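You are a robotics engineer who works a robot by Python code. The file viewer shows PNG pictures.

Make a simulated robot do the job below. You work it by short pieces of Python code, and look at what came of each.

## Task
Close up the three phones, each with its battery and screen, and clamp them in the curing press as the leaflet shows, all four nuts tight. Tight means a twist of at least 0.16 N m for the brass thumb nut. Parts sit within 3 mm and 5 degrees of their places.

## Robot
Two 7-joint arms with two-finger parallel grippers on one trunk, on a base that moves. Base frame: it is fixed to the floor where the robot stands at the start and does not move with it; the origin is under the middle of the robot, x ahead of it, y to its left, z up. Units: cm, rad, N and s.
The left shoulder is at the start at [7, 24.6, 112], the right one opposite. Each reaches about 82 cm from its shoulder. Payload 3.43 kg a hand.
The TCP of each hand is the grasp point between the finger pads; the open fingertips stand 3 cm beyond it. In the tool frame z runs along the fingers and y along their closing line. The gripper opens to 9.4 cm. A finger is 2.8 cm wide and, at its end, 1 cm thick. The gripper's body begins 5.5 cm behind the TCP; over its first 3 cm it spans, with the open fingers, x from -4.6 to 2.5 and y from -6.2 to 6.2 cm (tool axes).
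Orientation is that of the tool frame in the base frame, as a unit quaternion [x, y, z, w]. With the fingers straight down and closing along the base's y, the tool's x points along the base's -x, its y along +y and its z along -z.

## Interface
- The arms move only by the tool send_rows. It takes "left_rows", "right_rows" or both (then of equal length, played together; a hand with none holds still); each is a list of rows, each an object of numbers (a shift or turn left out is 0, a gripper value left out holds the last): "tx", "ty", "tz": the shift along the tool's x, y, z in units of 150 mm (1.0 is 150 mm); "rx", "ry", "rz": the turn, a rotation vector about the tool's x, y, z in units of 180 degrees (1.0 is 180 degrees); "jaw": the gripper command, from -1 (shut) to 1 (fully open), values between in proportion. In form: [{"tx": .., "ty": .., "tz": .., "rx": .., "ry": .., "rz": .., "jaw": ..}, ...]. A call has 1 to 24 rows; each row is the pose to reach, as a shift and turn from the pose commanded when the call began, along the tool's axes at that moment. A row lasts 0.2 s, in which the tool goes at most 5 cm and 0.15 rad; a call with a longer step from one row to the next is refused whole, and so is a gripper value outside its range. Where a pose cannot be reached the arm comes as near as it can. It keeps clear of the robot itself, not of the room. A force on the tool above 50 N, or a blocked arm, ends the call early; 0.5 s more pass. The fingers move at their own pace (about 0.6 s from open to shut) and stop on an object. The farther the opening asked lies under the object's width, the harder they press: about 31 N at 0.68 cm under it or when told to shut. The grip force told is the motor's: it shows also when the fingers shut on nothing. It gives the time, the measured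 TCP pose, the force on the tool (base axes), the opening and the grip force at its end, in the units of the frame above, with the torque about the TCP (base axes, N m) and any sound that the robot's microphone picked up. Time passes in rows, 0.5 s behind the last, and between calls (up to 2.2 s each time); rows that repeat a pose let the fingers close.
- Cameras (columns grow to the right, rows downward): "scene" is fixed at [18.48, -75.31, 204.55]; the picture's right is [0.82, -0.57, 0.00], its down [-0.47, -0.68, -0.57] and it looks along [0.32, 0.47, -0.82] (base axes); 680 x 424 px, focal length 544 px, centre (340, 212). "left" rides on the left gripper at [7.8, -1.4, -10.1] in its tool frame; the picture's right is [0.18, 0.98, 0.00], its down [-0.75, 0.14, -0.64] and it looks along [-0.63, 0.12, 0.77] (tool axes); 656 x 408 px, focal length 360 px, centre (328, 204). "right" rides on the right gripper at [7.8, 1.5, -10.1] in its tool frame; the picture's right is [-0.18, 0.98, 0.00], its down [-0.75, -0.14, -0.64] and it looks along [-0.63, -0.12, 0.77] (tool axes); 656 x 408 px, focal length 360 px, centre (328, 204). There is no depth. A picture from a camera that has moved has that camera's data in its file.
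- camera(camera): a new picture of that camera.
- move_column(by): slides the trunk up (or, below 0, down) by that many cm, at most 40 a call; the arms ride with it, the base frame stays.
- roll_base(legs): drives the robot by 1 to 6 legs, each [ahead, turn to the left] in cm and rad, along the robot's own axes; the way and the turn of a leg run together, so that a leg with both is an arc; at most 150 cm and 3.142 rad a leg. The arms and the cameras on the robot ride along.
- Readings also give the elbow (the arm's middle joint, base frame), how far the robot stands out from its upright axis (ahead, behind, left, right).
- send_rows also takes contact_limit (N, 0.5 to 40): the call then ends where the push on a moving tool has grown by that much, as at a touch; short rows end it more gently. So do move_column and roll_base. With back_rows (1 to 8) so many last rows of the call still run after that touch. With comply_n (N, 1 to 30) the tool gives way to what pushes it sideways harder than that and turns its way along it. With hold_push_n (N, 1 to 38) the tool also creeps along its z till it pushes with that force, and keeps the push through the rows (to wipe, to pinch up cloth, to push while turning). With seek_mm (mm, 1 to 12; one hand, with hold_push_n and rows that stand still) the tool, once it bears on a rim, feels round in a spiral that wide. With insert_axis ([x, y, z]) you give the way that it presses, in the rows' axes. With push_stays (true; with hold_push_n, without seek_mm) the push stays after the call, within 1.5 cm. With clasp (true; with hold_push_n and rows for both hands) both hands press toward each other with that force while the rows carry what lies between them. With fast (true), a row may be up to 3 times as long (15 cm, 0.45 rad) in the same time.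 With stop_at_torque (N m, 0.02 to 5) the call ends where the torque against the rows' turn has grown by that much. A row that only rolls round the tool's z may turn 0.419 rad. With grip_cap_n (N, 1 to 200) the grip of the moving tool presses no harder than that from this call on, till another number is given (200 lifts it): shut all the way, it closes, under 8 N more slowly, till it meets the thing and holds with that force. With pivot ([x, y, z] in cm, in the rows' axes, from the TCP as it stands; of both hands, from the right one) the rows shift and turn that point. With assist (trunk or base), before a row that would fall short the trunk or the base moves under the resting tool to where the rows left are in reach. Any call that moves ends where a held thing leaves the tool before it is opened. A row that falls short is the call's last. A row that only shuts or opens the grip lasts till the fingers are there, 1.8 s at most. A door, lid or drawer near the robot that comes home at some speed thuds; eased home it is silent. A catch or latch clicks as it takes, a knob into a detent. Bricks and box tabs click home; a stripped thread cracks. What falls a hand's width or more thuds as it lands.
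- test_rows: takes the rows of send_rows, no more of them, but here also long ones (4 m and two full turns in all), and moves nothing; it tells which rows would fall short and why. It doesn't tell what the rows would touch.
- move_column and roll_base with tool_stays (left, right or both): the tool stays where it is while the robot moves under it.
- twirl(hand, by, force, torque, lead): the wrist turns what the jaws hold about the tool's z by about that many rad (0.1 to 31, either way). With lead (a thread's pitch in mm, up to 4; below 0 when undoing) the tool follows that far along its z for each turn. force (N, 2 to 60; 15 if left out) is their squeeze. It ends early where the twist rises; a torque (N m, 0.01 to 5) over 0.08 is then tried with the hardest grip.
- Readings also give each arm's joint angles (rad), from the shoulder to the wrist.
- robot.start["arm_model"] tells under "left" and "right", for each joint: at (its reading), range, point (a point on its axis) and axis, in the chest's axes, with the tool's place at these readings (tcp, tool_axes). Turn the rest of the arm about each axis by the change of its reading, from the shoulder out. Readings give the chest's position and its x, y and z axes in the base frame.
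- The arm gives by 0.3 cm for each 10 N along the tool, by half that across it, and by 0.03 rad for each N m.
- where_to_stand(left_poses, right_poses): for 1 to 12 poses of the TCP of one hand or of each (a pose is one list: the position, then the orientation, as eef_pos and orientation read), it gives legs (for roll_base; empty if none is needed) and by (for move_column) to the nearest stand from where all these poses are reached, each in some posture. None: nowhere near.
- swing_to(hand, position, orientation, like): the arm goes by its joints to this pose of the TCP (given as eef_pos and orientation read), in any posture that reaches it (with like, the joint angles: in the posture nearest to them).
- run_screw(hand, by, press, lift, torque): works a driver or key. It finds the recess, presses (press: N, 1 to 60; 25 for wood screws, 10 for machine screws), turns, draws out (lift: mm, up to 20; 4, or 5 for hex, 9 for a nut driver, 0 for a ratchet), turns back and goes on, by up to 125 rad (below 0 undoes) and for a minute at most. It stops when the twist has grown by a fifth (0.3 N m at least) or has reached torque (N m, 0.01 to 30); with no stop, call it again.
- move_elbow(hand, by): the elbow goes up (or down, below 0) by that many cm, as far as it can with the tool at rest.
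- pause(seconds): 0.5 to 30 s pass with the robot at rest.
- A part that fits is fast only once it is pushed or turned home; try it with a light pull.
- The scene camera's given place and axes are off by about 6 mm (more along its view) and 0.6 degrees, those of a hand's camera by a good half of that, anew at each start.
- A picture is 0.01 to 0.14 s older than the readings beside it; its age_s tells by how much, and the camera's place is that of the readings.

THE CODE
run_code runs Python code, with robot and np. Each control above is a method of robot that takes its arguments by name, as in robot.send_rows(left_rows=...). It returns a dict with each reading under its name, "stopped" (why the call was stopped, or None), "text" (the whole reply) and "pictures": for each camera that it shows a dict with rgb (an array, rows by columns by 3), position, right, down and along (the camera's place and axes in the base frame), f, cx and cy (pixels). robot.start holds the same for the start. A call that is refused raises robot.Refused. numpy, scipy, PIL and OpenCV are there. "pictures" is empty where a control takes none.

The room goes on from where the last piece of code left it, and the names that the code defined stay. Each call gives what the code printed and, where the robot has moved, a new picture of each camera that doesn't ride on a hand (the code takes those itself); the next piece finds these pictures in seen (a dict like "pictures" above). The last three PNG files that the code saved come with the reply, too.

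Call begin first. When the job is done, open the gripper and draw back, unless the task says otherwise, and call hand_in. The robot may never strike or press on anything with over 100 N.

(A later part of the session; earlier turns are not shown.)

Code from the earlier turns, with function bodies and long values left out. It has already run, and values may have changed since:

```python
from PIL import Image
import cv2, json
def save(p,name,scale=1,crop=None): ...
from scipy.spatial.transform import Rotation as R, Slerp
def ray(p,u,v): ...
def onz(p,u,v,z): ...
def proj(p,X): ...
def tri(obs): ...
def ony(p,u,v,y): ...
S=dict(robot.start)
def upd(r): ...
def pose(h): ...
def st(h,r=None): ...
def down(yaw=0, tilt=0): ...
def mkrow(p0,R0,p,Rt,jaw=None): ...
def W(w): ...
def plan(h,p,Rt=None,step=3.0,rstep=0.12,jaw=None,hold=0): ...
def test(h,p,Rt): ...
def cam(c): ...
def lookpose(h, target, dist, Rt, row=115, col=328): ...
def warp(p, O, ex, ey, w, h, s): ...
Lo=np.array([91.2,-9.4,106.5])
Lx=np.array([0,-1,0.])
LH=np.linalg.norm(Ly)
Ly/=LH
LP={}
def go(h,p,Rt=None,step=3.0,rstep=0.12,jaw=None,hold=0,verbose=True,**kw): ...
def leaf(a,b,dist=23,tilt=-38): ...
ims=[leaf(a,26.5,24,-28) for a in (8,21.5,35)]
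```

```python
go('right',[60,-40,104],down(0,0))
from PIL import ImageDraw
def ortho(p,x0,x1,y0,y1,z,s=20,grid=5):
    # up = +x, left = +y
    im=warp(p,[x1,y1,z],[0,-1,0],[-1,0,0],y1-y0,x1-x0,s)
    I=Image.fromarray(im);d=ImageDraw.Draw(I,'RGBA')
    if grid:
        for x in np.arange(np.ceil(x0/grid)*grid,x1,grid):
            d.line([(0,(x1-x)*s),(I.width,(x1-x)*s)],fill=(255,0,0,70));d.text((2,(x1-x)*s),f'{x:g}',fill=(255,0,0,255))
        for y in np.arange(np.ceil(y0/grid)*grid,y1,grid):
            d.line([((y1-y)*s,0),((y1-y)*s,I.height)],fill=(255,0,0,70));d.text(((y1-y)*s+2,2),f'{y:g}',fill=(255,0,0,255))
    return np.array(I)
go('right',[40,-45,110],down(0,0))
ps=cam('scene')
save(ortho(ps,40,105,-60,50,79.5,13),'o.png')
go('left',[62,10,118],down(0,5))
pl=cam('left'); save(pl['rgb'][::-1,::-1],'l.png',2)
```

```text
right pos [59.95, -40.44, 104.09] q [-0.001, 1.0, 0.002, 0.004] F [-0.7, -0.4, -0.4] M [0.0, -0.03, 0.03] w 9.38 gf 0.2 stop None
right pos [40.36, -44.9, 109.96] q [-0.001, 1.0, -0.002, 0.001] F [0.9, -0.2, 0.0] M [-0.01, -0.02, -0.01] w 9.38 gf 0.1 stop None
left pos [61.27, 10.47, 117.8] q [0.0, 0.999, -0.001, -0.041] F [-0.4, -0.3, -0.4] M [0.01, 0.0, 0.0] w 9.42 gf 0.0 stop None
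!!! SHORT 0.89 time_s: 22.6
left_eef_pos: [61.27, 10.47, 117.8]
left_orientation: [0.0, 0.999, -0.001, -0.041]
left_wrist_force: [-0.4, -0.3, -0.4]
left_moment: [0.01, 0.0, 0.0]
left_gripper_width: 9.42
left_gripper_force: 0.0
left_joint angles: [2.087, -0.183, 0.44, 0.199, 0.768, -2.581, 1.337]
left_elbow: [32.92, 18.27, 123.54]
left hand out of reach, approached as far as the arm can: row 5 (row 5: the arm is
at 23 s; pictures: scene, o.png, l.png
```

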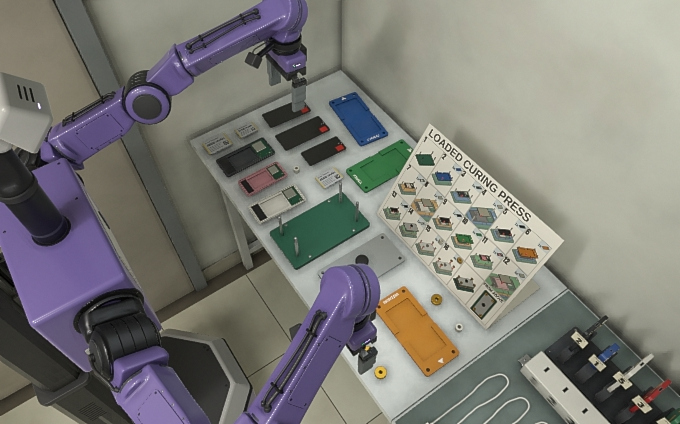

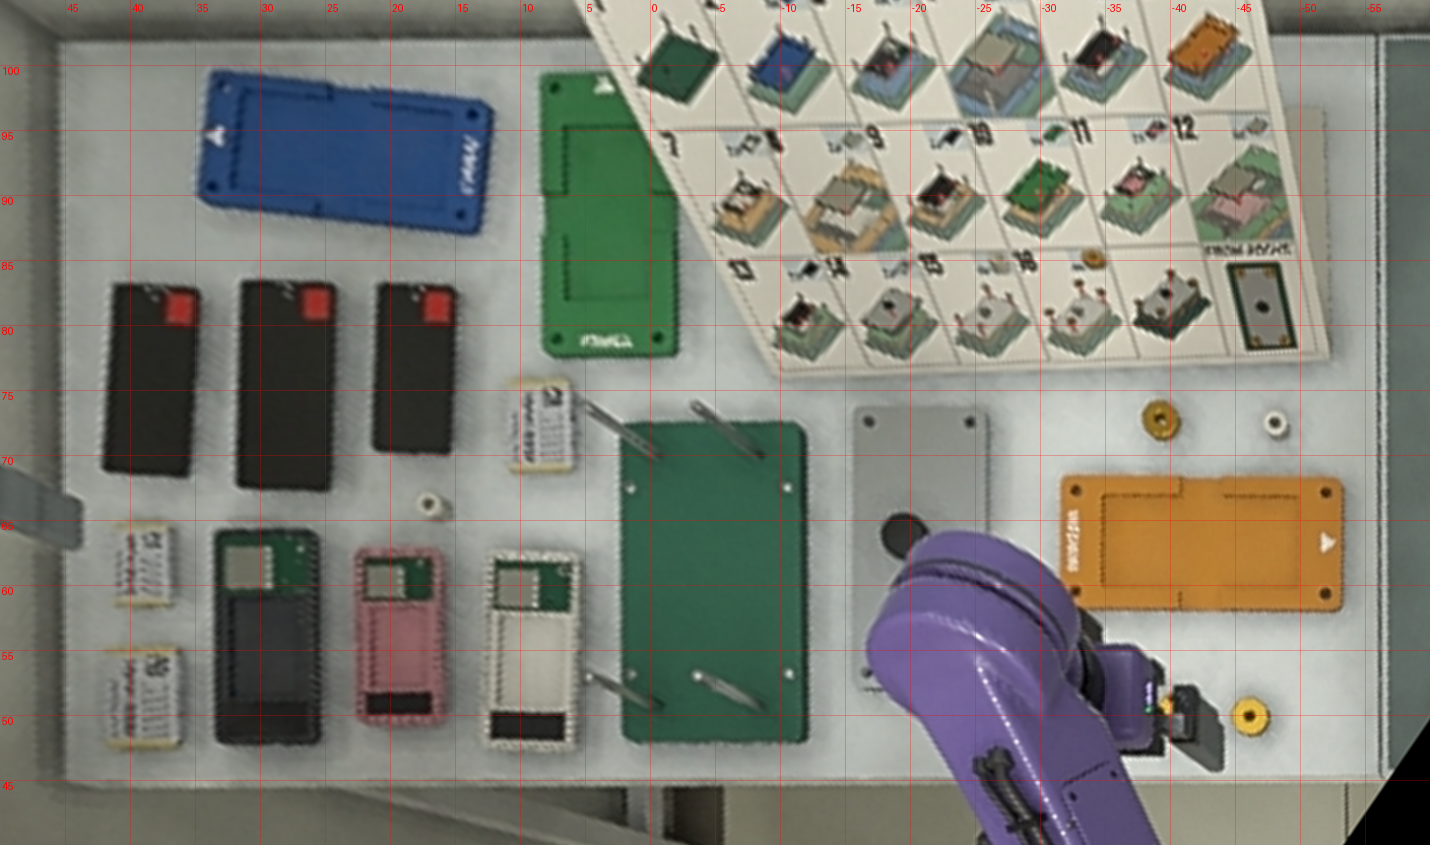

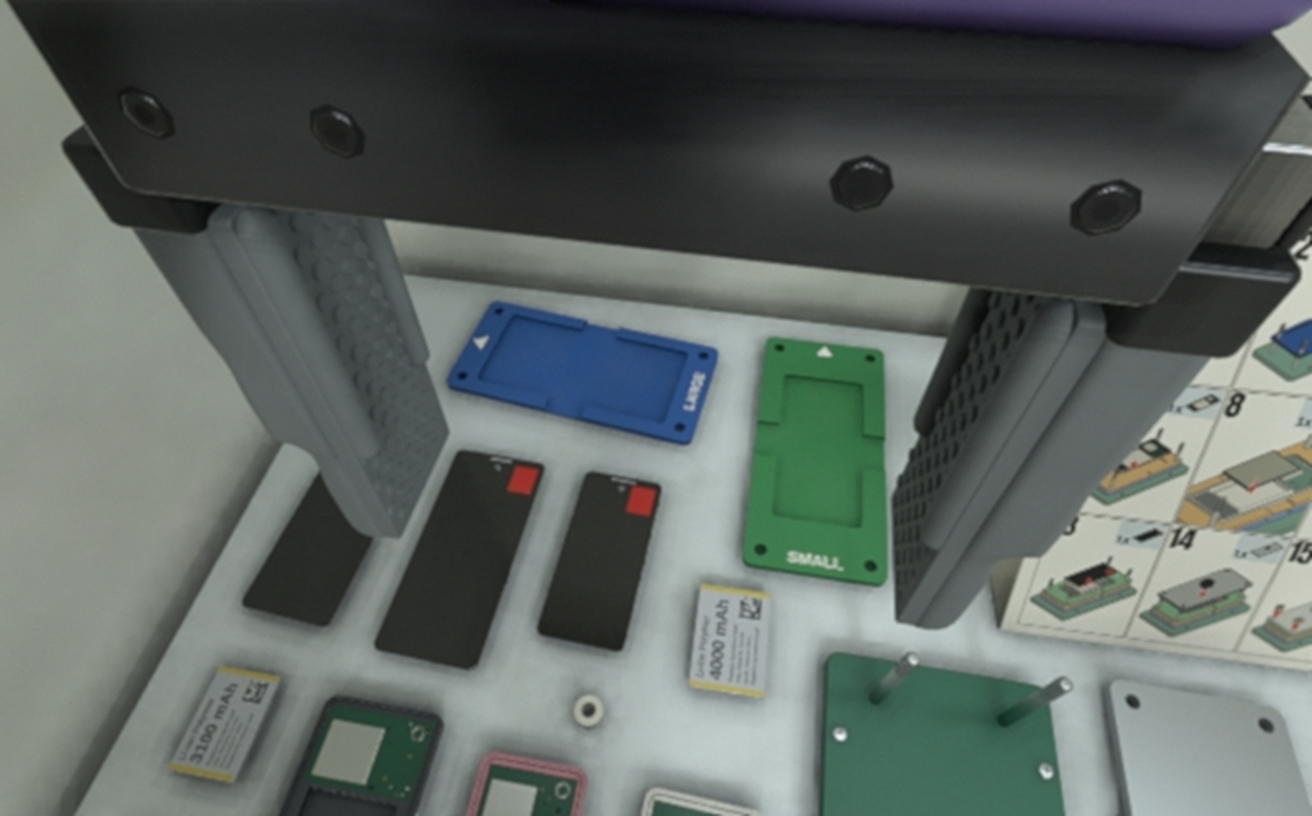

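```python
go('left',[50,22,112],down(0,0))
VIEWS=[]
def snap(h,tag=''):
    p=cam(h); p=dict(p); p['h']=h; p['tag']=tag; p['tcp']=pose(h); VIEWS.append(p); return p
def up(p): return p['rgb'][::-1,::-1]
Rt=down(0,10)
go('right',lookpose('right',[63,-42,80],26,Rt,row=90),Rt,hold=2)
a=snap('right'); save(up(a),'a.png',2)
Rt=down(-80,0)
p=lookpose('right',[63,-42,80],26,Rt,row=100); print(p)
go('right',p,Rt,hold=2)
b=snap('right'); save(up(b),'b.png',2)
print(S['text'])
```

```text
left pos [49.85, 21.9, 111.95] q [-0.001, 1.0, 0.0, 0.002] F [0.7, 0.1, -0.4] M [0.03, 0.02, -0.01] w 9.42 gf 0.0 stop None
right pos [63.25, -41.47, 94.3] q [-0.002, 0.996, 0.001, -0.09] F [-0.6, 0.3, -0.4] M [0.01, 0.0, -0.04] w 9.38 gf 0.0 stop None
[ 63.041 -39.456  93.691]
right pos [62.99, -39.64, 93.66] q [0.645, 0.764, 0.002, 0.003] F [-1.1, -0.2, 0.6] M [-0.03, -0.01, 0.02] w 9.38 gf 0.1 stop None
time_s: 30.4
left_eef_pos: [49.84, 21.91, 111.96]
left_orientation: [-0.002, 1.0, 0.0, 0.002]
left_wrist_force: [-0.2, -0.1, -0.3]
left_mean force: [0.21, 0.5, -0.12]
left_moment: [0.03, 0.02, -0.01]
left_gripper_width: 9.42
left_gripper_force: 0.1
left_joint angles: [2.84, 0.201, 0.243, 1.648, 0.157, -1.485, 0.698]
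left_elbow: [18.14, 29.47, 138.6]
right_eef_pos: [62.99, -39.64, 93.66]
right_orientation: [0.645, 0.764, 0.002, 0.003]
right_wrist_force: [-1.1, -0.2, 0.6]
right_mean force: [-0.05, 0.08, -0.61]
right_moment: [-0.03, -0.01, 0.02]
right_gripper_width: 9.38
right_gripper_force: 0.1
right_joint angles: [1.953, 0.668, 0.785, 0.977, -0.545, -1.571, 1.981]
right_elbow: [30.08, -40.96, 119.04]
right joints allow a turn about the tool's z of: [1.571, -5.236]
trunk travel left (down, up): [-70.0, 14.0]
robot x, y, heading: [0.11, 0.09, -0.002]
stands out: [69.4, 27.2, 36.0, 48.6]
chest position: [0.03, 0.04, 112.29]
chest axes: [[1.0, 0.0, -0.0001], [0.0, 1.0, 0.0], [0.0001, 0.0, 1.0]]
at 30 s; pictures: scene, a.png, b.png
```

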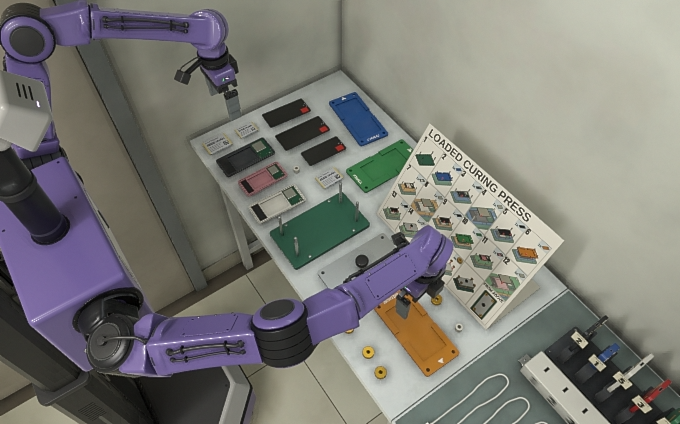

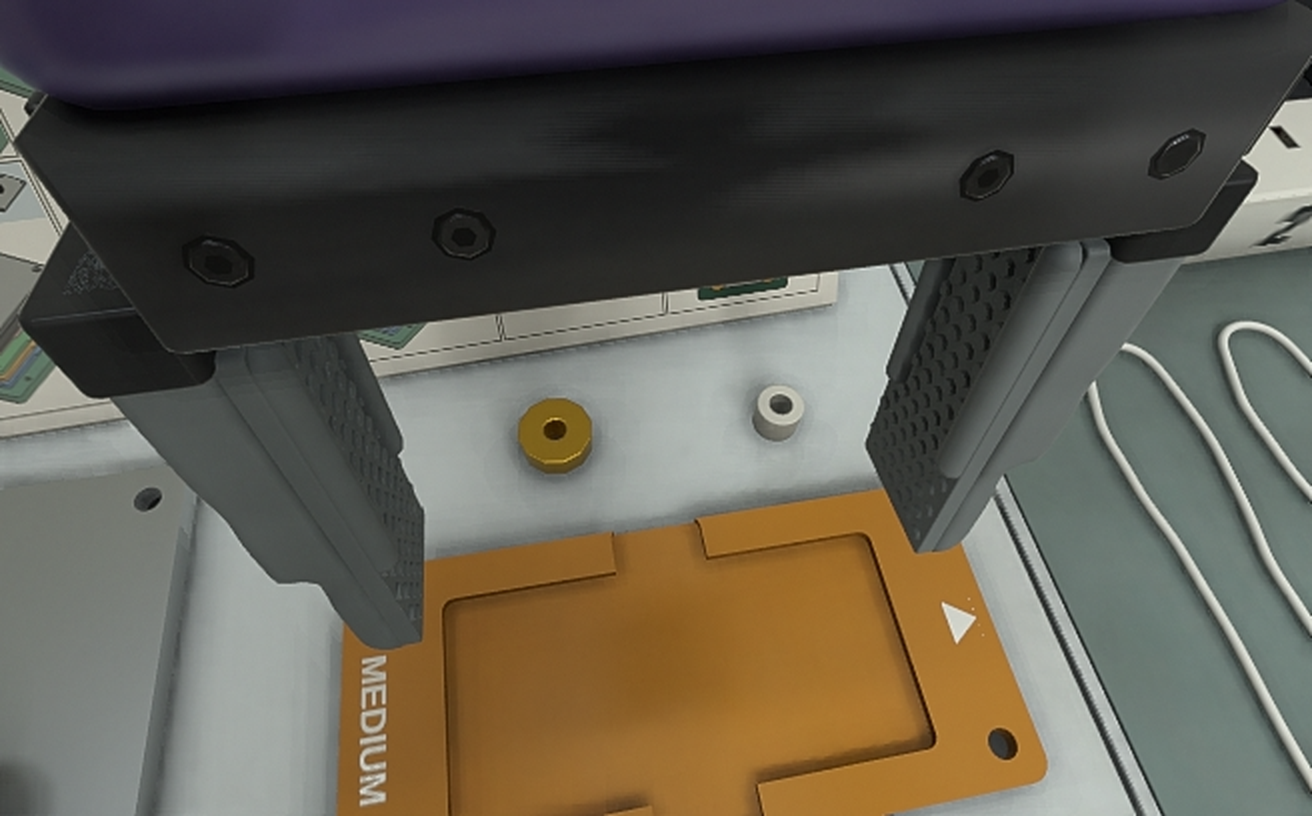

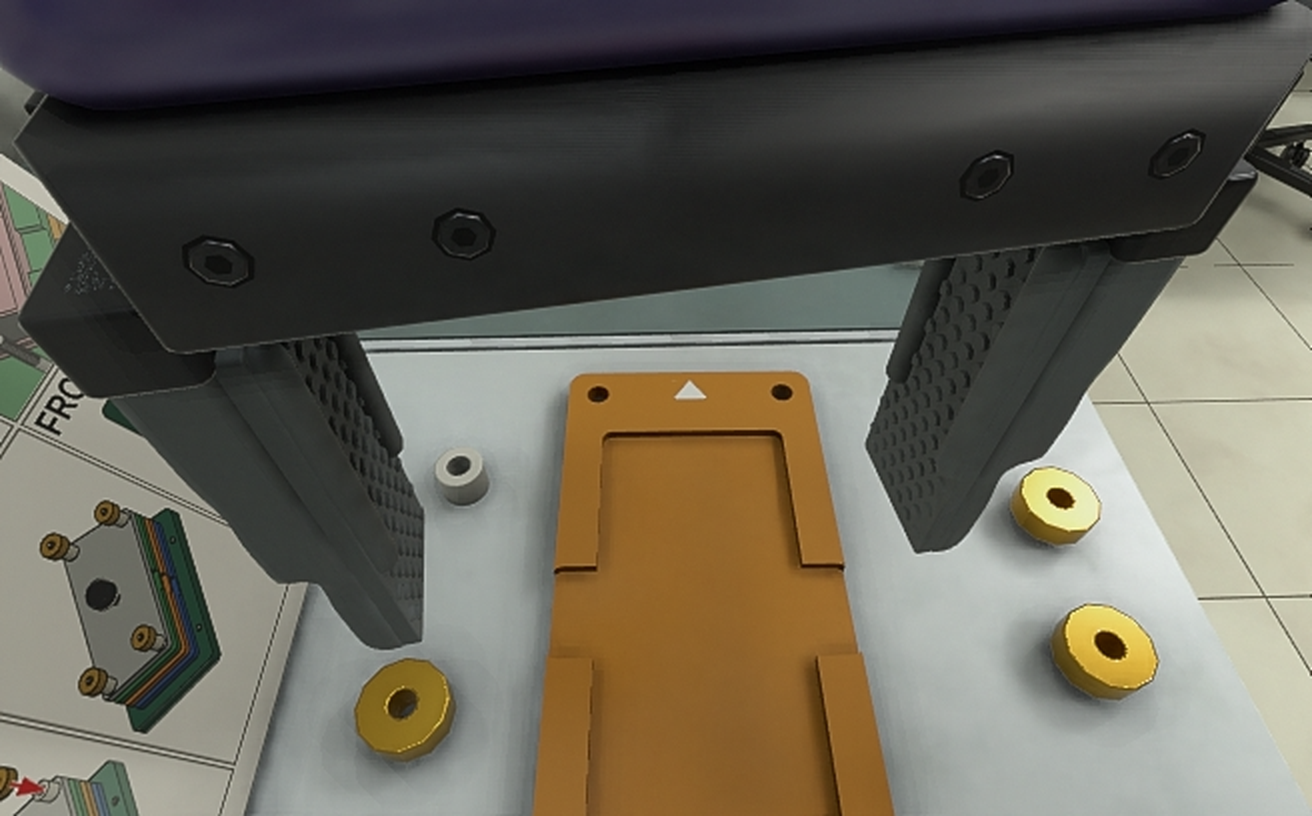

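```python
def U(u,v,s=2): return (655.5-(u+0.5)/s+0.0, 407.5-(v+0.5)/s)  # from flipped, scaled picture to raw pixel
pts={'hole':((1002,743),(781,392)),'tri':((976,617),(690,380)),'nut':((554,429),(402,702)),'sp':((780,403),(458,464)),'n1':((709,557),(596,567)),'n2':((615,573),(593,658)),'n3':((758,784),(802,564)),'o1':((695,520),(554,570))}
for k,(pa,pb) in pts.items(): print(k,tri([(a,*U(*pa)),(b,*U(*pb))]))
for z in (79.8,80.3):
    A_=onz(b,*U(547,656),z);B_=onz(b,*U(862,652),z);print(z,A_,B_,np.linalg.norm(A_-B_))
save(ortho(b,55,76,-56,-34,80,45,grid=1),'o.png')
```

```text
hole (array([ 57.478, -52.509,  80.023]), [[0.1, -0.3], [0.2, 0.1]])
tri (array([ 61.452, -53.236,  80.096]), [[0.1, -0.4], [0.3, 0.2]])
nut (array([ 71.19, -39.38,  80.44]), [[0.1, -0.2], [0.2, 0.2]])
sp (array([ 70.874, -48.518,  80.517]), [[0.0, -0.0], [0.1, 0.1]])
n1 (array([ 65.327, -44.432,  79.59 ]), [[0.2, -0.5], [0.4, 0.3]])
n2 (array([ 65.249, -40.897,  79.889]), [[0.1, -0.1], [0.1, 0.1]])
n3 (array([ 57.718, -44.356,  79.73 ]), [[0.2, -0.6], [0.5, 0.3]])
o1 (array([ 66.81 , -44.207,  79.786]), [[-0.0, 0.1], [-0.0, -0.0]])
79.8 [ 66.805 -41.016  79.8  ] [ 56.15  -40.986  79.8  ] 10.654726339162155
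80.3 [ 66.729 -40.824  80.3  ] [ 56.296 -40.795  80.3  ] 10.432937697630877
at 30 s; pictures: o.png
```

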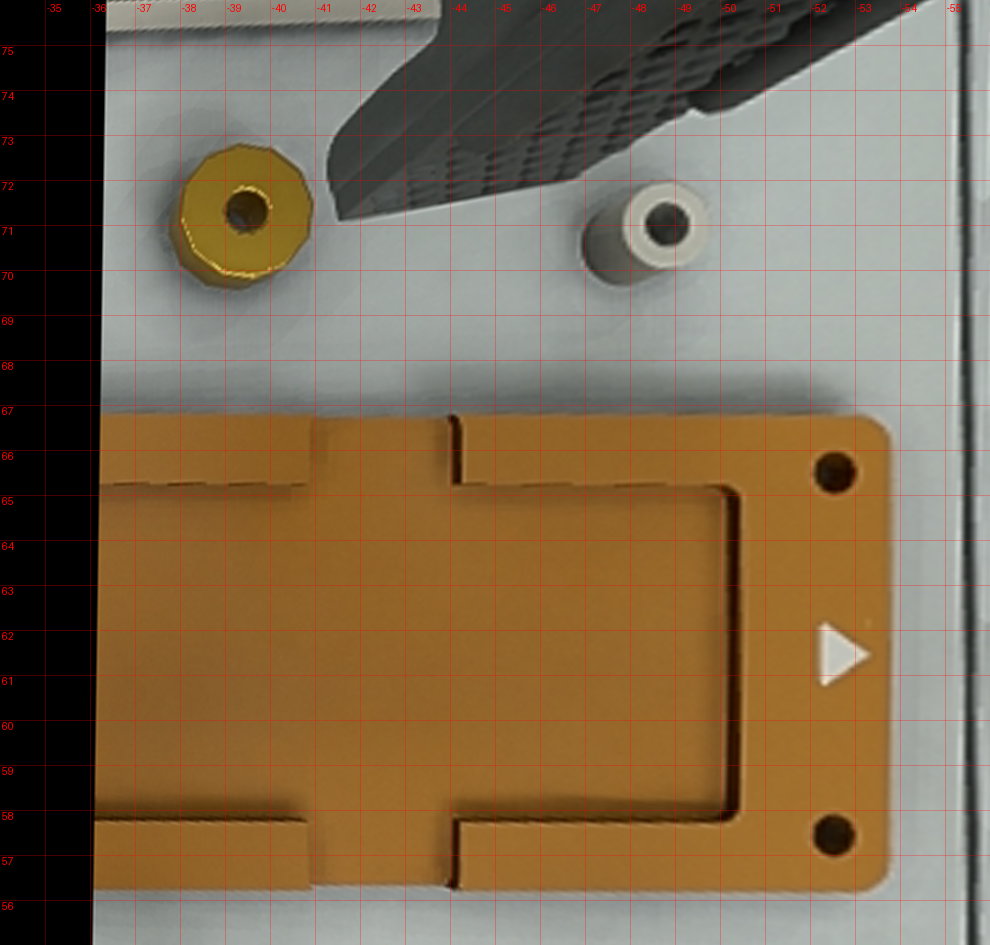

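```python
go('right',[48,-30,104],down(0,0),verbose=False)
for z in (20,30,40): print(z,onz(ps,252,388,z),onz(ps,215,338,z),onz(ps,240,423,z))
def P7(p,Rt): return list(map(float,p))+list(map(float,Rt.as_quat()))
print(robot.where_to_stand(left_poses=[P7([91,14,82.5],down(-7)),P7([91,14,92],down(-7)),P7([50,-5,84],down(-90)),P7([50,-5,95],down(-90))])['text'])
print(robot.where_to_stand(right_poses=[P7([91,14,82.5],down(-7)),P7([91,14,92],down(-7)),P7([50,-5,84],down(-90)),P7([50,-5,95],down(-90))])['text'])
save(cam('scene'),'s.png',2)
```

```text
20 [ 25.972 -12.138  20.   ] [23.826 10.833 20.   ] [ 17.193 -19.844  20.   ]
30 [ 25.566 -15.561  30.   ] [23.537  6.165 30.   ] [ 17.262 -22.85   30.   ]
40 [ 25.16  -18.984  40.   ] [23.247  1.498 40.   ] [ 17.332 -25.855  40.   ]
legs: [[30.0, 0.0], [0.0, -0.262]]
by: 0.0
legs: [[0.0, 0.321], [23.72, 0.0], [0.0, 1.25]]
by: -30.0
at 33 s; pictures: scene, s.png
```

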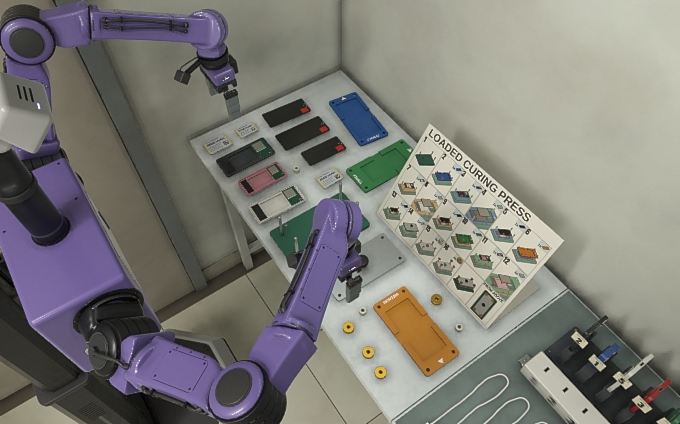

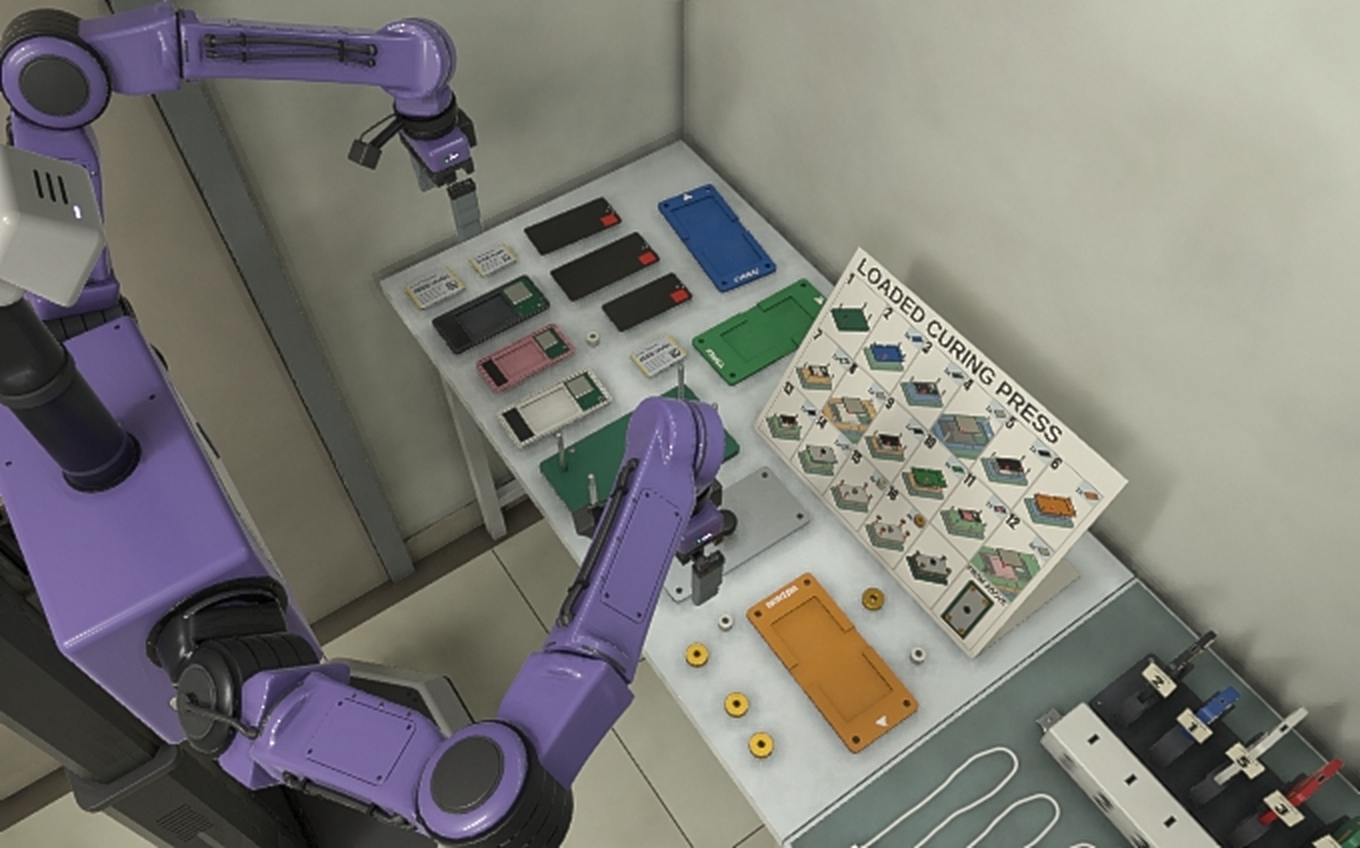

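```python
r=upd(robot.roll_base(legs=[[10,0]])); print(r['robot x, y, heading'],r['stopped'])
VIEWS=[]
def view(h,T,dist,yaw,tilt,row=100,col=328,roll=0):
    Rt=down(yaw,tilt)*R.from_euler('x',roll,degrees=True)
    p=lookpose(h,T,dist,Rt,row=row,col=col)
    assert p[2]>92, p
    go(h,p,Rt,hold=3,verbose=False)
    return snap(h)
go('left',[45,26,112],down(0),verbose=False)
for yaw,tilt,dist,T in [(0,15,30,[58,-12,80]),(0,0,34,[60,-8,80]),(-45,5,30,[57,-12,80]),(45,5,30,[58,-12,80]),(90,5,30,[58,-10,80]),(90,-10,28,[58,-5,82])]:
    view('right',T,dist,yaw,tilt); st('right'); print(S['right_elbow'])
def sheet(ims,name,cols=2):
    while len(ims)%cols: ims=ims+[ims[0]*0]
    Image.fromarray(np.vstack([np.hstack(ims[i:i+cols]) for i in range(0,len(ims),cols)])).save(name)
sheet([up(v) for v in VIEWS],'a.png')
```

```text
[9.87, -0.22, -0.003] None
right pos [58.53, -10.91, 98.12] q [-0.001, 0.992, -0.001, -0.13] F [0.2, -1.1, -0.3] M [0.0, 0.01, 0.0] w 9.38 gf 0.0 stop None
[41.41, -35.06, 124.03]
right pos [54.21, -6.97, 100.81] q [0.0, 1.0, -0.001, 0.0] F [0.5, -0.3, -0.3] M [-0.02, -0.02, 0.03] w 9.38 gf 0.1 stop None
[38.72, -35.2, 128.22]
right pos [55.69, -9.58, 97.53] q [0.382, 0.923, 0.018, -0.04] F [-0.8, 0.4, 0.5] M [0.0, 0.0, -0.01] w 9.38 gf 0.1 stop None
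[38.07, -35.65, 128.75]
right pos [55.89, -13.26, 97.73] q [-0.382, 0.923, -0.017, -0.043] F [-0.2, 0.3, 0.3] M [0.03, 0.02, 0.0] w 9.38 gf 0.1 stop None
[39.24, -39.64, 123.33]
right pos [57.06, -12.5, 97.65] q [0.707, -0.706, 0.03, 0.026] F [0.3, -0.8, -0.4] M [-0.02, 0.0, 0.0] w 9.38 gf 0.0 stop None
[40.47, -39.69, 120.19]
right pos [57.37, -11.03, 96.64] q [0.705, -0.704, -0.061, -0.06] F [-0.1, -0.3, -0.3] M [0.03, 0.01, 0.0] w 9.38 gf 0.0 stop None
[39.55, -41.97, 117.15]
at 50 s; pictures: scene, a.png
```

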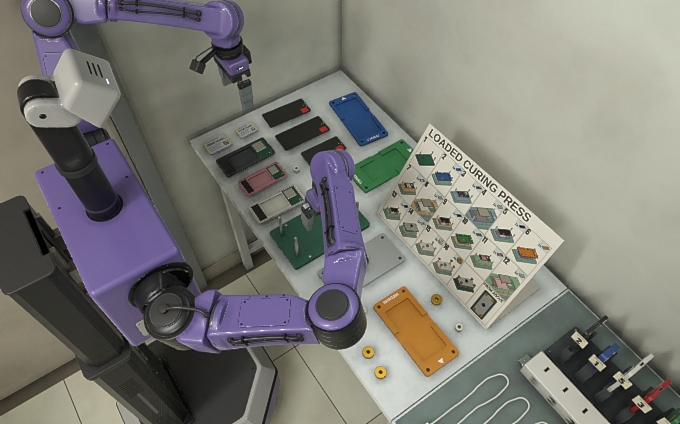

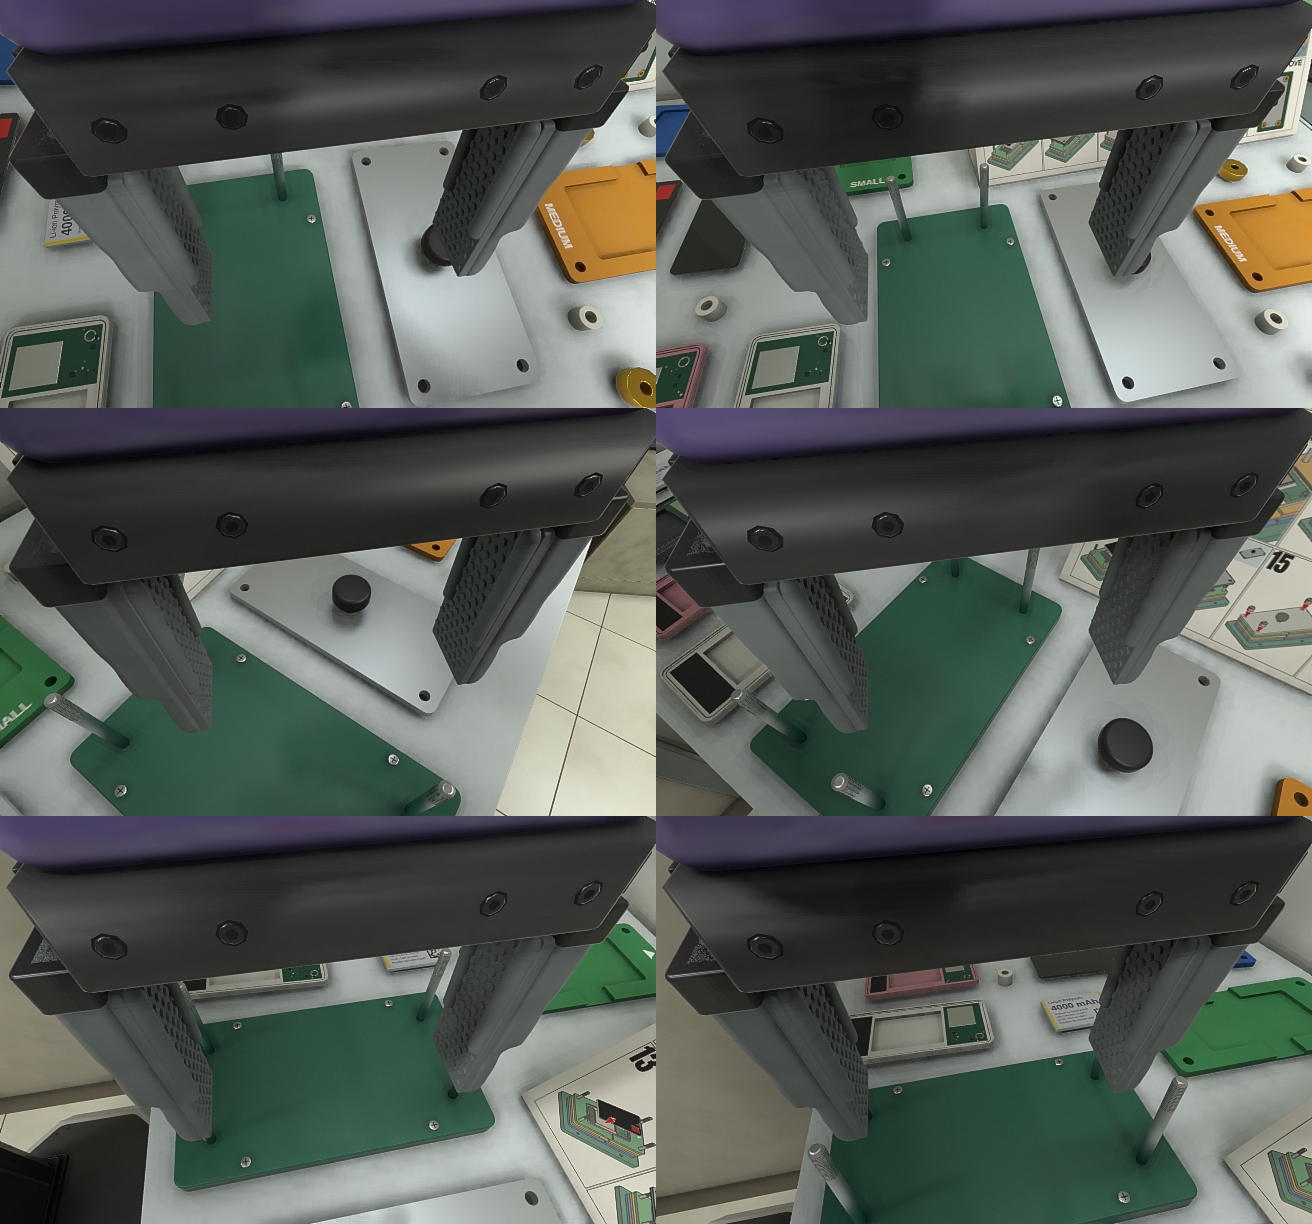

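```python
for yaw,tilt,dist,T in [(135,0,30,[58,-10,80]),(60,10,36,[60,-14,80]),(0,10,28,[50,-12,80]),(-70,0,34,[58,-14,80]),(-30,0,26,[50,-22,80]),(0,-15,30,[52,-5,83])]:
    view('right',T,dist,yaw,tilt); st('right'); print(S['right_elbow'])
sheet([up(v) for v in VIEWS[6:]],'a.png')
go('right',[45,-35,104],down(0),verbose=False)
for yaw,tilt,dist,T in [(0,10,30,[58,-5,80]),(-45,5,30,[58,-5,80]),(-90,5,30,[58,-6,80]),(-120,0,30,[58,-8,80]),(30,0,32,[58,-2,80]),(0,-10,30,[52,-8,81])]:
    view('left',T,dist,yaw,tilt); st('left'); print(S['left_elbow'])
sheet([up(v) for v in VIEWS[12:]],'b.png')
```

```text
right pos [60.39, -13.4, 97.31] q [0.924, -0.383, -0.002, 0.0] F [-0.4, 0.0, 1.6] M [0.01, -0.02, -0.01] w 9.38 gf 0.1 stop None
[40.74, -40.52, 116.35]
right pos [57.69, -15.33, 103.58] q [-0.496, 0.863, -0.047, -0.075] F [0.0, 0.4, 0.2] M [-0.01, 0.0, 0.0] w 9.38 gf 0.1 stop None
[38.63, -38.12, 126.38]
right pos [49.31, -11.3, 96.14] q [-0.001, 0.996, 0.001, -0.086] F [-0.8, 0.5, 0.8] M [0.03, 0.0, 0.0] w 9.38 gf 0.1 stop None
[37.55, -38.29, 127.43]
right pos [57.17, -8.37, 100.9] q [0.575, 0.818, -0.001, -0.002] F [0.0, -0.9, 0.6] M [0.0, 0.01, 0.03] w 9.38 gf 0.1 stop None
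[35.67, -30.2, 133.52]
right pos [48.45, -20.49, 93.65] q [0.257, 0.966, 0.002, 0.0] F [-0.4, -0.6, 0.4] M [-0.01, -0.01, 0.02] w 9.38 gf 0.1 stop None
[30.58, -43.61, 129.08]
right pos [43.41, -3.79, 98.51] q [0.001, 0.991, -0.004, 0.131] F [0.5, 0.3, 0.2] M [0.02, 0.0, -0.03] w 9.38 gf 0.0 stop None
[33.18, -31.01, 135.19]
left pos [57.04, -5.67, 97.81] q [-0.001, 0.996, 0.001, -0.085] F [1.1, -1.0, 0.2] M [-0.01, -0.02, 0.02] w 9.42 gf 0.0 stop None
[38.53, 16.33, 129.33]
left pos [55.75, -3.85, 97.51] q [0.385, 0.922, 0.017, -0.041] F [-0.4, 0.0, -0.2] M [0.03, -0.01, -0.03] w 9.42 gf 0.1 stop None
[38.89, 19.83, 130.47]
left pos [56.93, -3.39, 97.65] q [0.704, 0.709, 0.03, -0.031] F [0.1, 0.9, -0.2] M [-0.01, -0.02, -0.04] w 9.42 gf 0.2 stop None
[40.75, 22.14, 128.47]
left pos [59.31, -4.16, 97.49] q [0.867, 0.499, 0.001, 0.001] F [-0.8, -0.1, 0.5] M [0.0, -0.02, 0.01] w 9.42 gf 0.1 stop None
[43.11, 24.19, 124.78]
left pos [54.24, -5.34, 99.16] q [-0.259, 0.966, 0.002, 0.0] F [-0.2, -0.5, 0.3] M [0.01, 0.0, -0.01] w 9.42 gf 0.1 stop None
[34.54, 16.57, 133.99]
left pos [44.92, -8.68, 97.49] q [0.001, 0.996, -0.004, 0.089] F [-0.5, -0.4, -0.4] M [-0.03, 0.0, -0.01] w 9.42 gf 0.0 stop None
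[31.95, 16.7, 135.86]
at 84 s; pictures: scene, a.png, b.png
```

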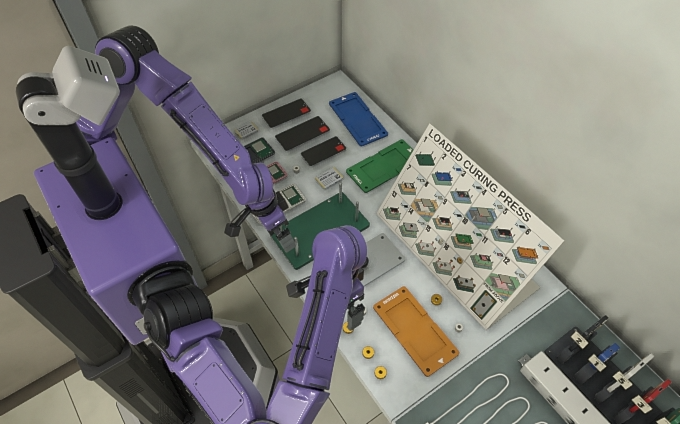

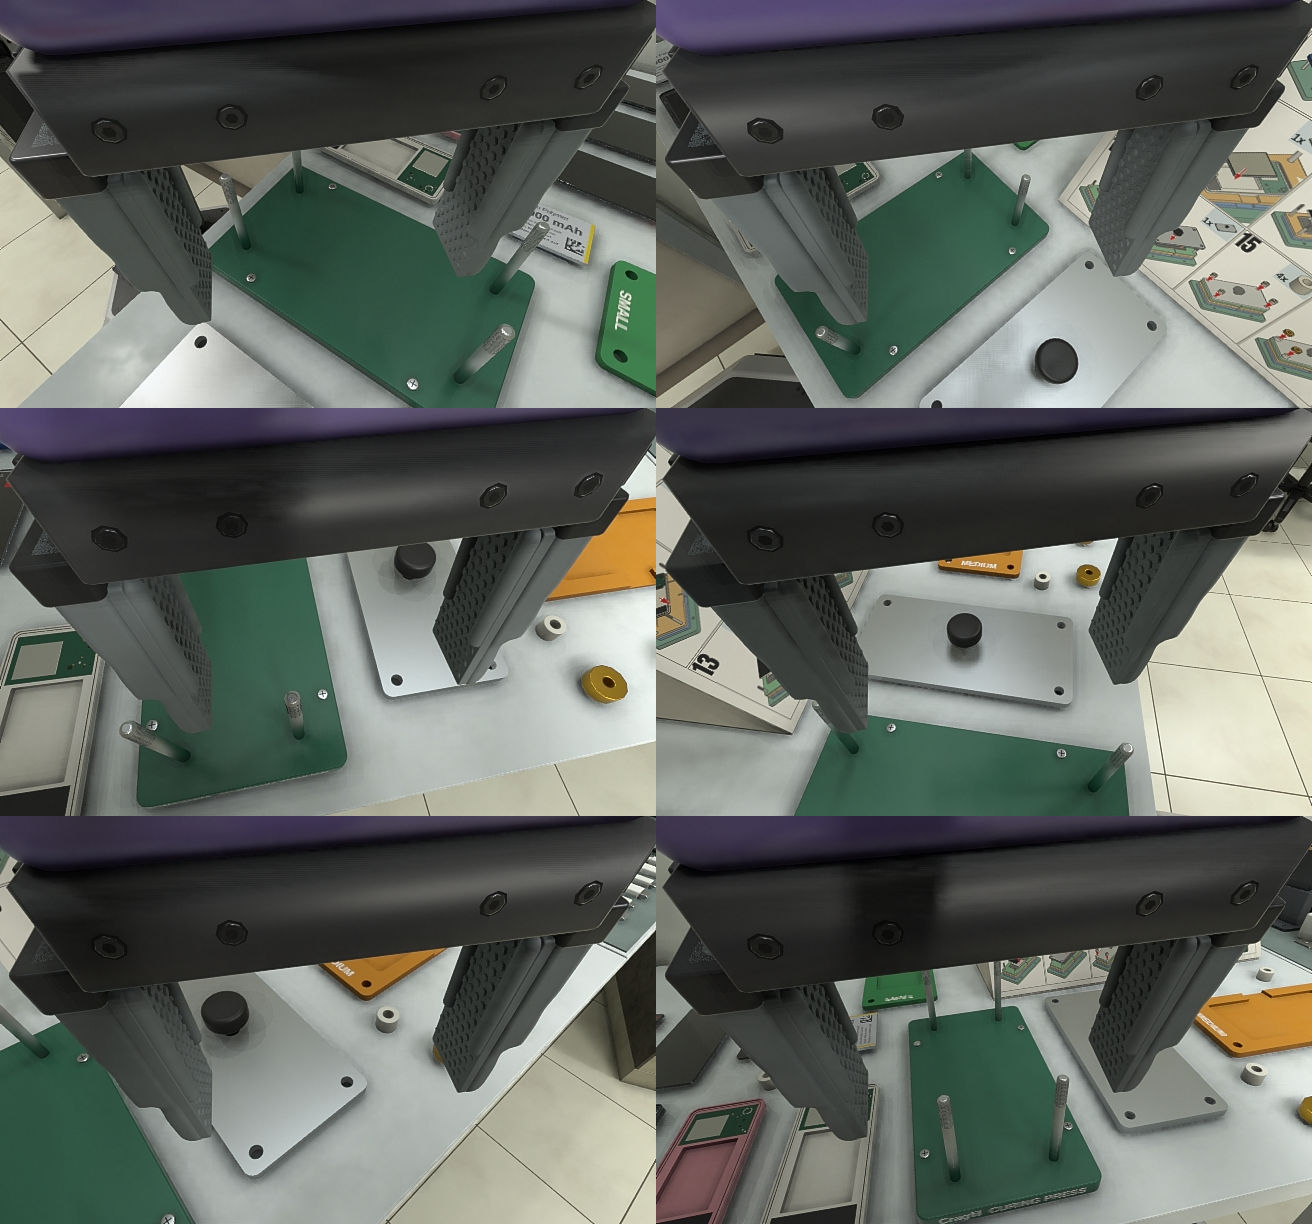

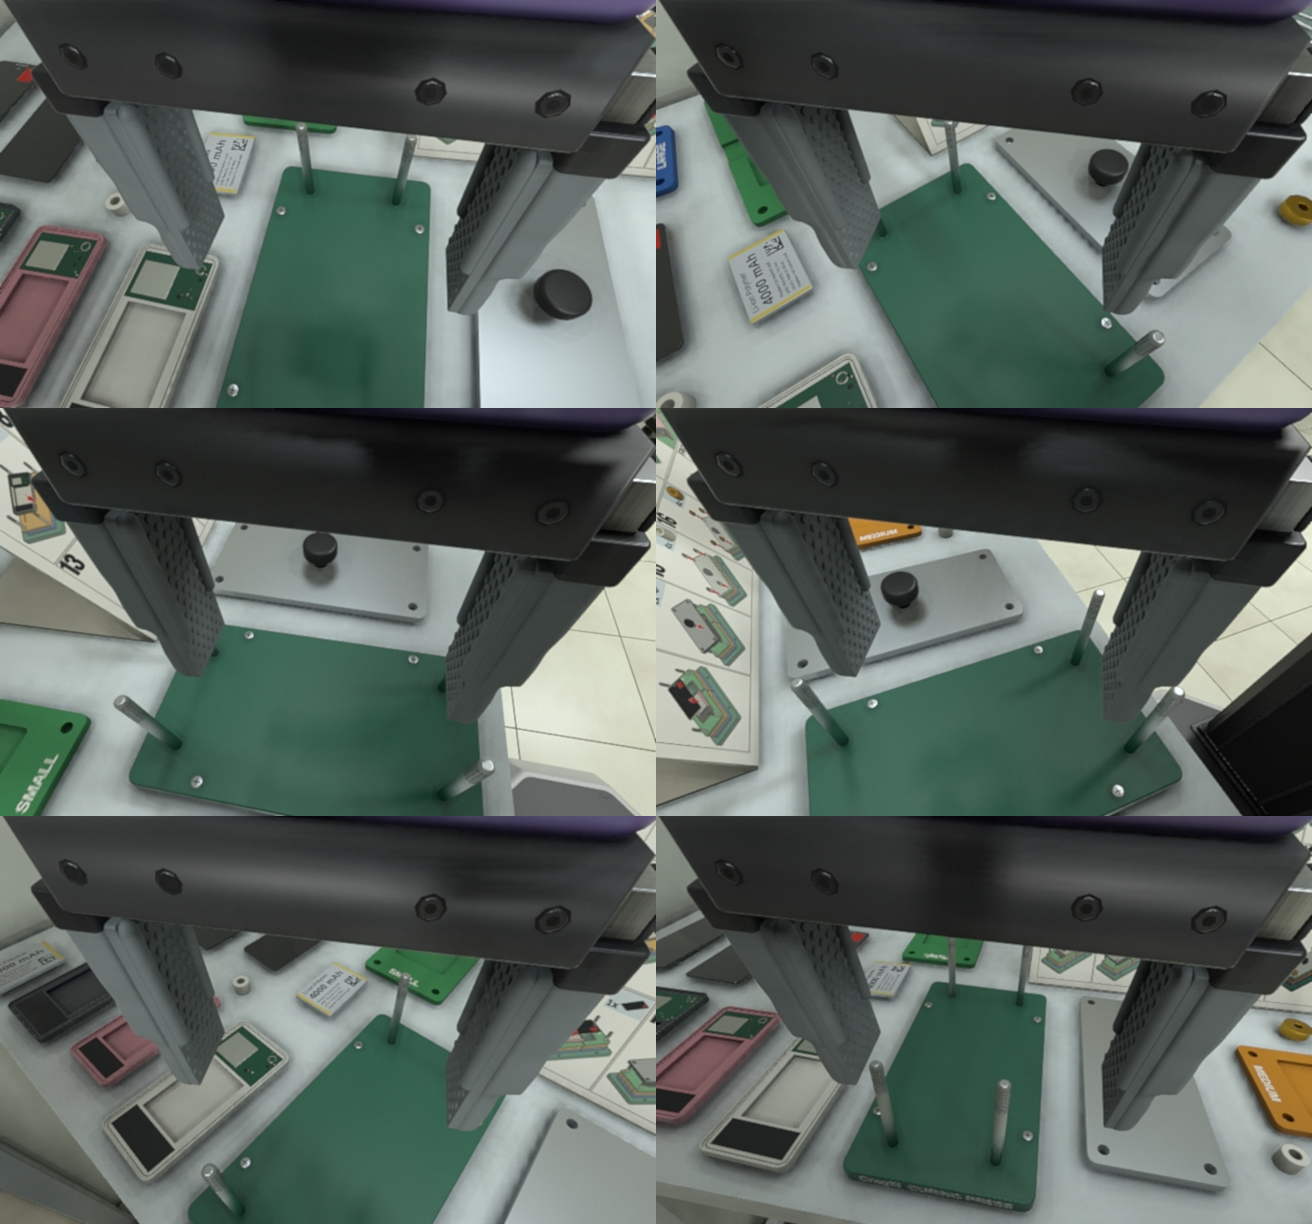

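```python
from scipy.optimize import least_squares
from scipy import ndimage as ndi
def F(u,v): return (655-u,407-v)
V=VIEWS
init={
 'sFR':tri([(V[0],*F(311,218)),(V[4],*F(433,1125-816)),(V[2],*F(241,658-408))])[0],
 'sFL':tri([(V[1],*F(886-656,262)),(V[4],*F(389,1002-816)),(V[2],*F(121,790-408))])[0],
 'sNR':tri([(V[1],*F(1057-656,400)),(V[4],*F(245,1161-816)),(V[2],*F(393,759-408))])[0],
 'sNL':tri([(V[6],*F(332,186)),(V[4],*F(237,1025-816)),(V[8],*F(152,724-408))])[0],
 'hNL':tri([(V[0],*F(424,385)),(V[6],*F(201,341)),(V[9],*F(1059-656,690-408))])[0],
 'hNR':tri([(V[0],*F(522,365)),(V[10],*F(346,1081-816)),(V[9],*F(1060-656,625-408))])[0],
 'hFL':tri([(V[0],*F(366,161)),(V[7],*F(1089-656,265)),(V[2],*F(245,587-408))])[0],
 'hFR':tri([(V[0],*F(443,152)),(V[7],*F(1152-656,325)),(V[9],*F(887-656,602-408))])[0],
 'oN':tri([(V[0],*F(580,266)),(V[10],*F(366,984-816))])[0],
 'gR':tri([(V[2],*F(51,681-408)),(V[6],*F(620,356))])[0],
 'gL':tri([(V[11],*F(872-656,997-816)),(V[6],*F(631,275))])[0],
 'sp1':tri([(V[0],*F(588,316)),(V[10],*F(388,1016-816)),(V[8],*F(553,624-408))])[0],
}
for k,v in init.items(): print(k,v)
PT={'pNR':tri([(V[8],*F(293,697-408)),(V[7],*F(821-656,331)),(V[11],*F(1062-656,1078-816))]),
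'pNL':tri([(V[8],*F(127,728-408)),(V[3],*F(740-656,695-408)),(V[11],*F(944-656,1098-816))]),
'pFR':tri([(V[6],*F(508,330)),(V[7],*F(1025-656,177)),(V[5],*F(1180-656,1080-816))]),
'pFL':tri([(V[6],*F(544,226)),(V[2],*F(50,699-408)),(V[4],*F(446,952-816))])}
for k,v in PT.items(): print(k,v)
# gripper masks (raw orientation)
def mkmask(poly):
    m=np.zeros((408,656),np.uint8); cv2.fillPoly(m,[np.array([F(*q) for q in poly],np.int32)],1); return cv2.dilate(m,np.ones((7,7)))>0
MASK={'right':mkmask([(0,0),(655,0),(640,50),(630,95),(600,127),(585,130),(528,228),(505,238),(475,275),(458,277),(432,225),(443,190),(460,128),(180,166),(203,225),(213,255),(213,322),(190,326),(160,295),(135,292),(55,200),(38,198),(8,160),(25,110),(0,60)]),
'left':mkmask([(10,0),(655,0),(655,45),(648,150),(618,180),(600,180),(520,278),(497,282),(475,315),(448,313),(445,245),(458,210),(483,143),(190,108),(215,175),(225,215),(198,270),(180,268),(150,228),(138,222),(68,115),(50,112),(30,72),(38,60)])}
def sample(p,X,ch=None):
    uv=proj(p,X).astype(np.float32)
    img=p['rgb'].astype(np.float32)
    out=np.stack([ndi.map_coordinates(img[...,c],[uv[...,1],uv[...,0]],order=1,mode='nearest') for c in range(3)],-1)
    return out,uv
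def visible(p,X,m=6):
    u,v=proj(p,X)
    if not(m<u<655-m and m<v<407-m): return False
    if (np.array(X)-p['position'])@p['along']<=0: return False
    return not MASK[p['h']][int(v)-m//2:int(v)+m//2+1,int(u)-m//2:int(u)+m//2+1].any() if 'h' in p and not p.get('nomask') else True
def circ(p,X0,r,search=0.6,ax=None,band=0.14):
    X0=np.array(X0,float); th=np.linspace(0,2*np.pi,36,endpoint=False)
    e1,e2=(np.array([1.,0,0]),np.array([0,1.,0])) if ax is None else ax
    D=np.cos(th)[:,None]*e1+np.sin(th)[:,None]*e2
    g=np.arange(-search,search+1e-6,0.04)
    C=X0+g[:,None,None]*e1+g[None,:,None]*e2
    o,_=sample(p,C[:,:,None,:]+D*(r+0.1)); i,_=sample(p,C[:,:,None,:]+D*(r-0.1))
    df=o-i
    sc=np.linalg.norm(df.mean(2),axis=-1)+np.sqrt(np.linalg.norm(df,axis=-1)).mean(2)**2
    k=np.unravel_index(sc.argmax(),sc.shape); c=C[k]; rr=r
    for it in range(3):
        rs=rr+np.linspace(-band,band,29)
        s,_=sample(p,c+D[:,None,:]*rs[None,:,None])
        gr=np.linalg.norm(np.gradient(ndi.gaussian_filter1d(s,1.5,axis=1),axis=1),axis=-1)
        w=np.clip(gr-0.5*gr.max(1,keepdims=True),0,None)**2+1e-9
        re=(w*rs).sum(1)/w.sum(1); wt=np.sqrt(gr.max(1))
        f=lambda x:(x[0]*np.cos(th)+x[1]*np.sin(th)+x[2]-re)*wt/wt.mean()
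        x=least_squares(f,[0,0,rr],loss='soft_l1',f_scale=0.02).x
        c=c+x[0]*e1+x[1]*e2; rr=x[2]
    return c,rr,float(np.sqrt(np.mean(f(x)**2))),float(sc.max())
OBS=[];tiles=[]
for vi,p in enumerate(V):
    for k,X in init.items():
        if not visible(p,X,8): continue
        r0=0.4 if k[0]=='s' and k!='sp1' else 0.46
        c,rr,e,sc=circ(p,X,r0)
        OBS.append((vi,k,proj(p,c),rr,e,sc))
        t=warp(p,c+[1,1,0],[0,-1,0],[-1,0,0],2,2,45).copy(); cv2.circle(t,(45,45),int(round(rr*45)),(255,0,0),1); cv2.putText(t,f'{vi}{k}',(0,10),0,0.35,(255,255,0),1); tiles.append(t)
sheet(tiles,'a.png',14); print(len(OBS))
```

```text
sFR [ 66.015 -11.717  80.664]
sFL [65.894  0.574 80.707]
sNR [ 51.334 -11.891  80.803]
sNL [51.41   0.51  80.811]
hNL [ 51.469 -17.766  80.185]
hNR [ 51.48  -25.139  80.998]
hFL [ 71.035 -17.913  80.449]
hFR [ 70.958 -25.745  80.414]
oN [ 57.812 -33.363  80.926]
gR [77.763 -1.154 80.155]
gL [77.321  5.948 81.201]
sp1 [ 53.872 -32.07   81.029]
pNR (array([48.864, -9.787, 89.727]), [[0.9, 1.4], [0.3, 0.7], [-1.6, -1.1]])
pNL (array([48.797, -2.094, 89.713]), [[-3.4, 3.4], [3.3, 1.1], [-0.1, -1.9]])
pFR (array([68.633, -9.236, 89.105]), [[2.5, -2.1], [-0.8, 1.8], [2.0, 0.6]])
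pFL (array([68.584, -1.375, 89.214]), [[1.1, -2.0], [2.2, 1.4], [1.6, 0.8]])
107
at 84 s; pictures: a.png
```

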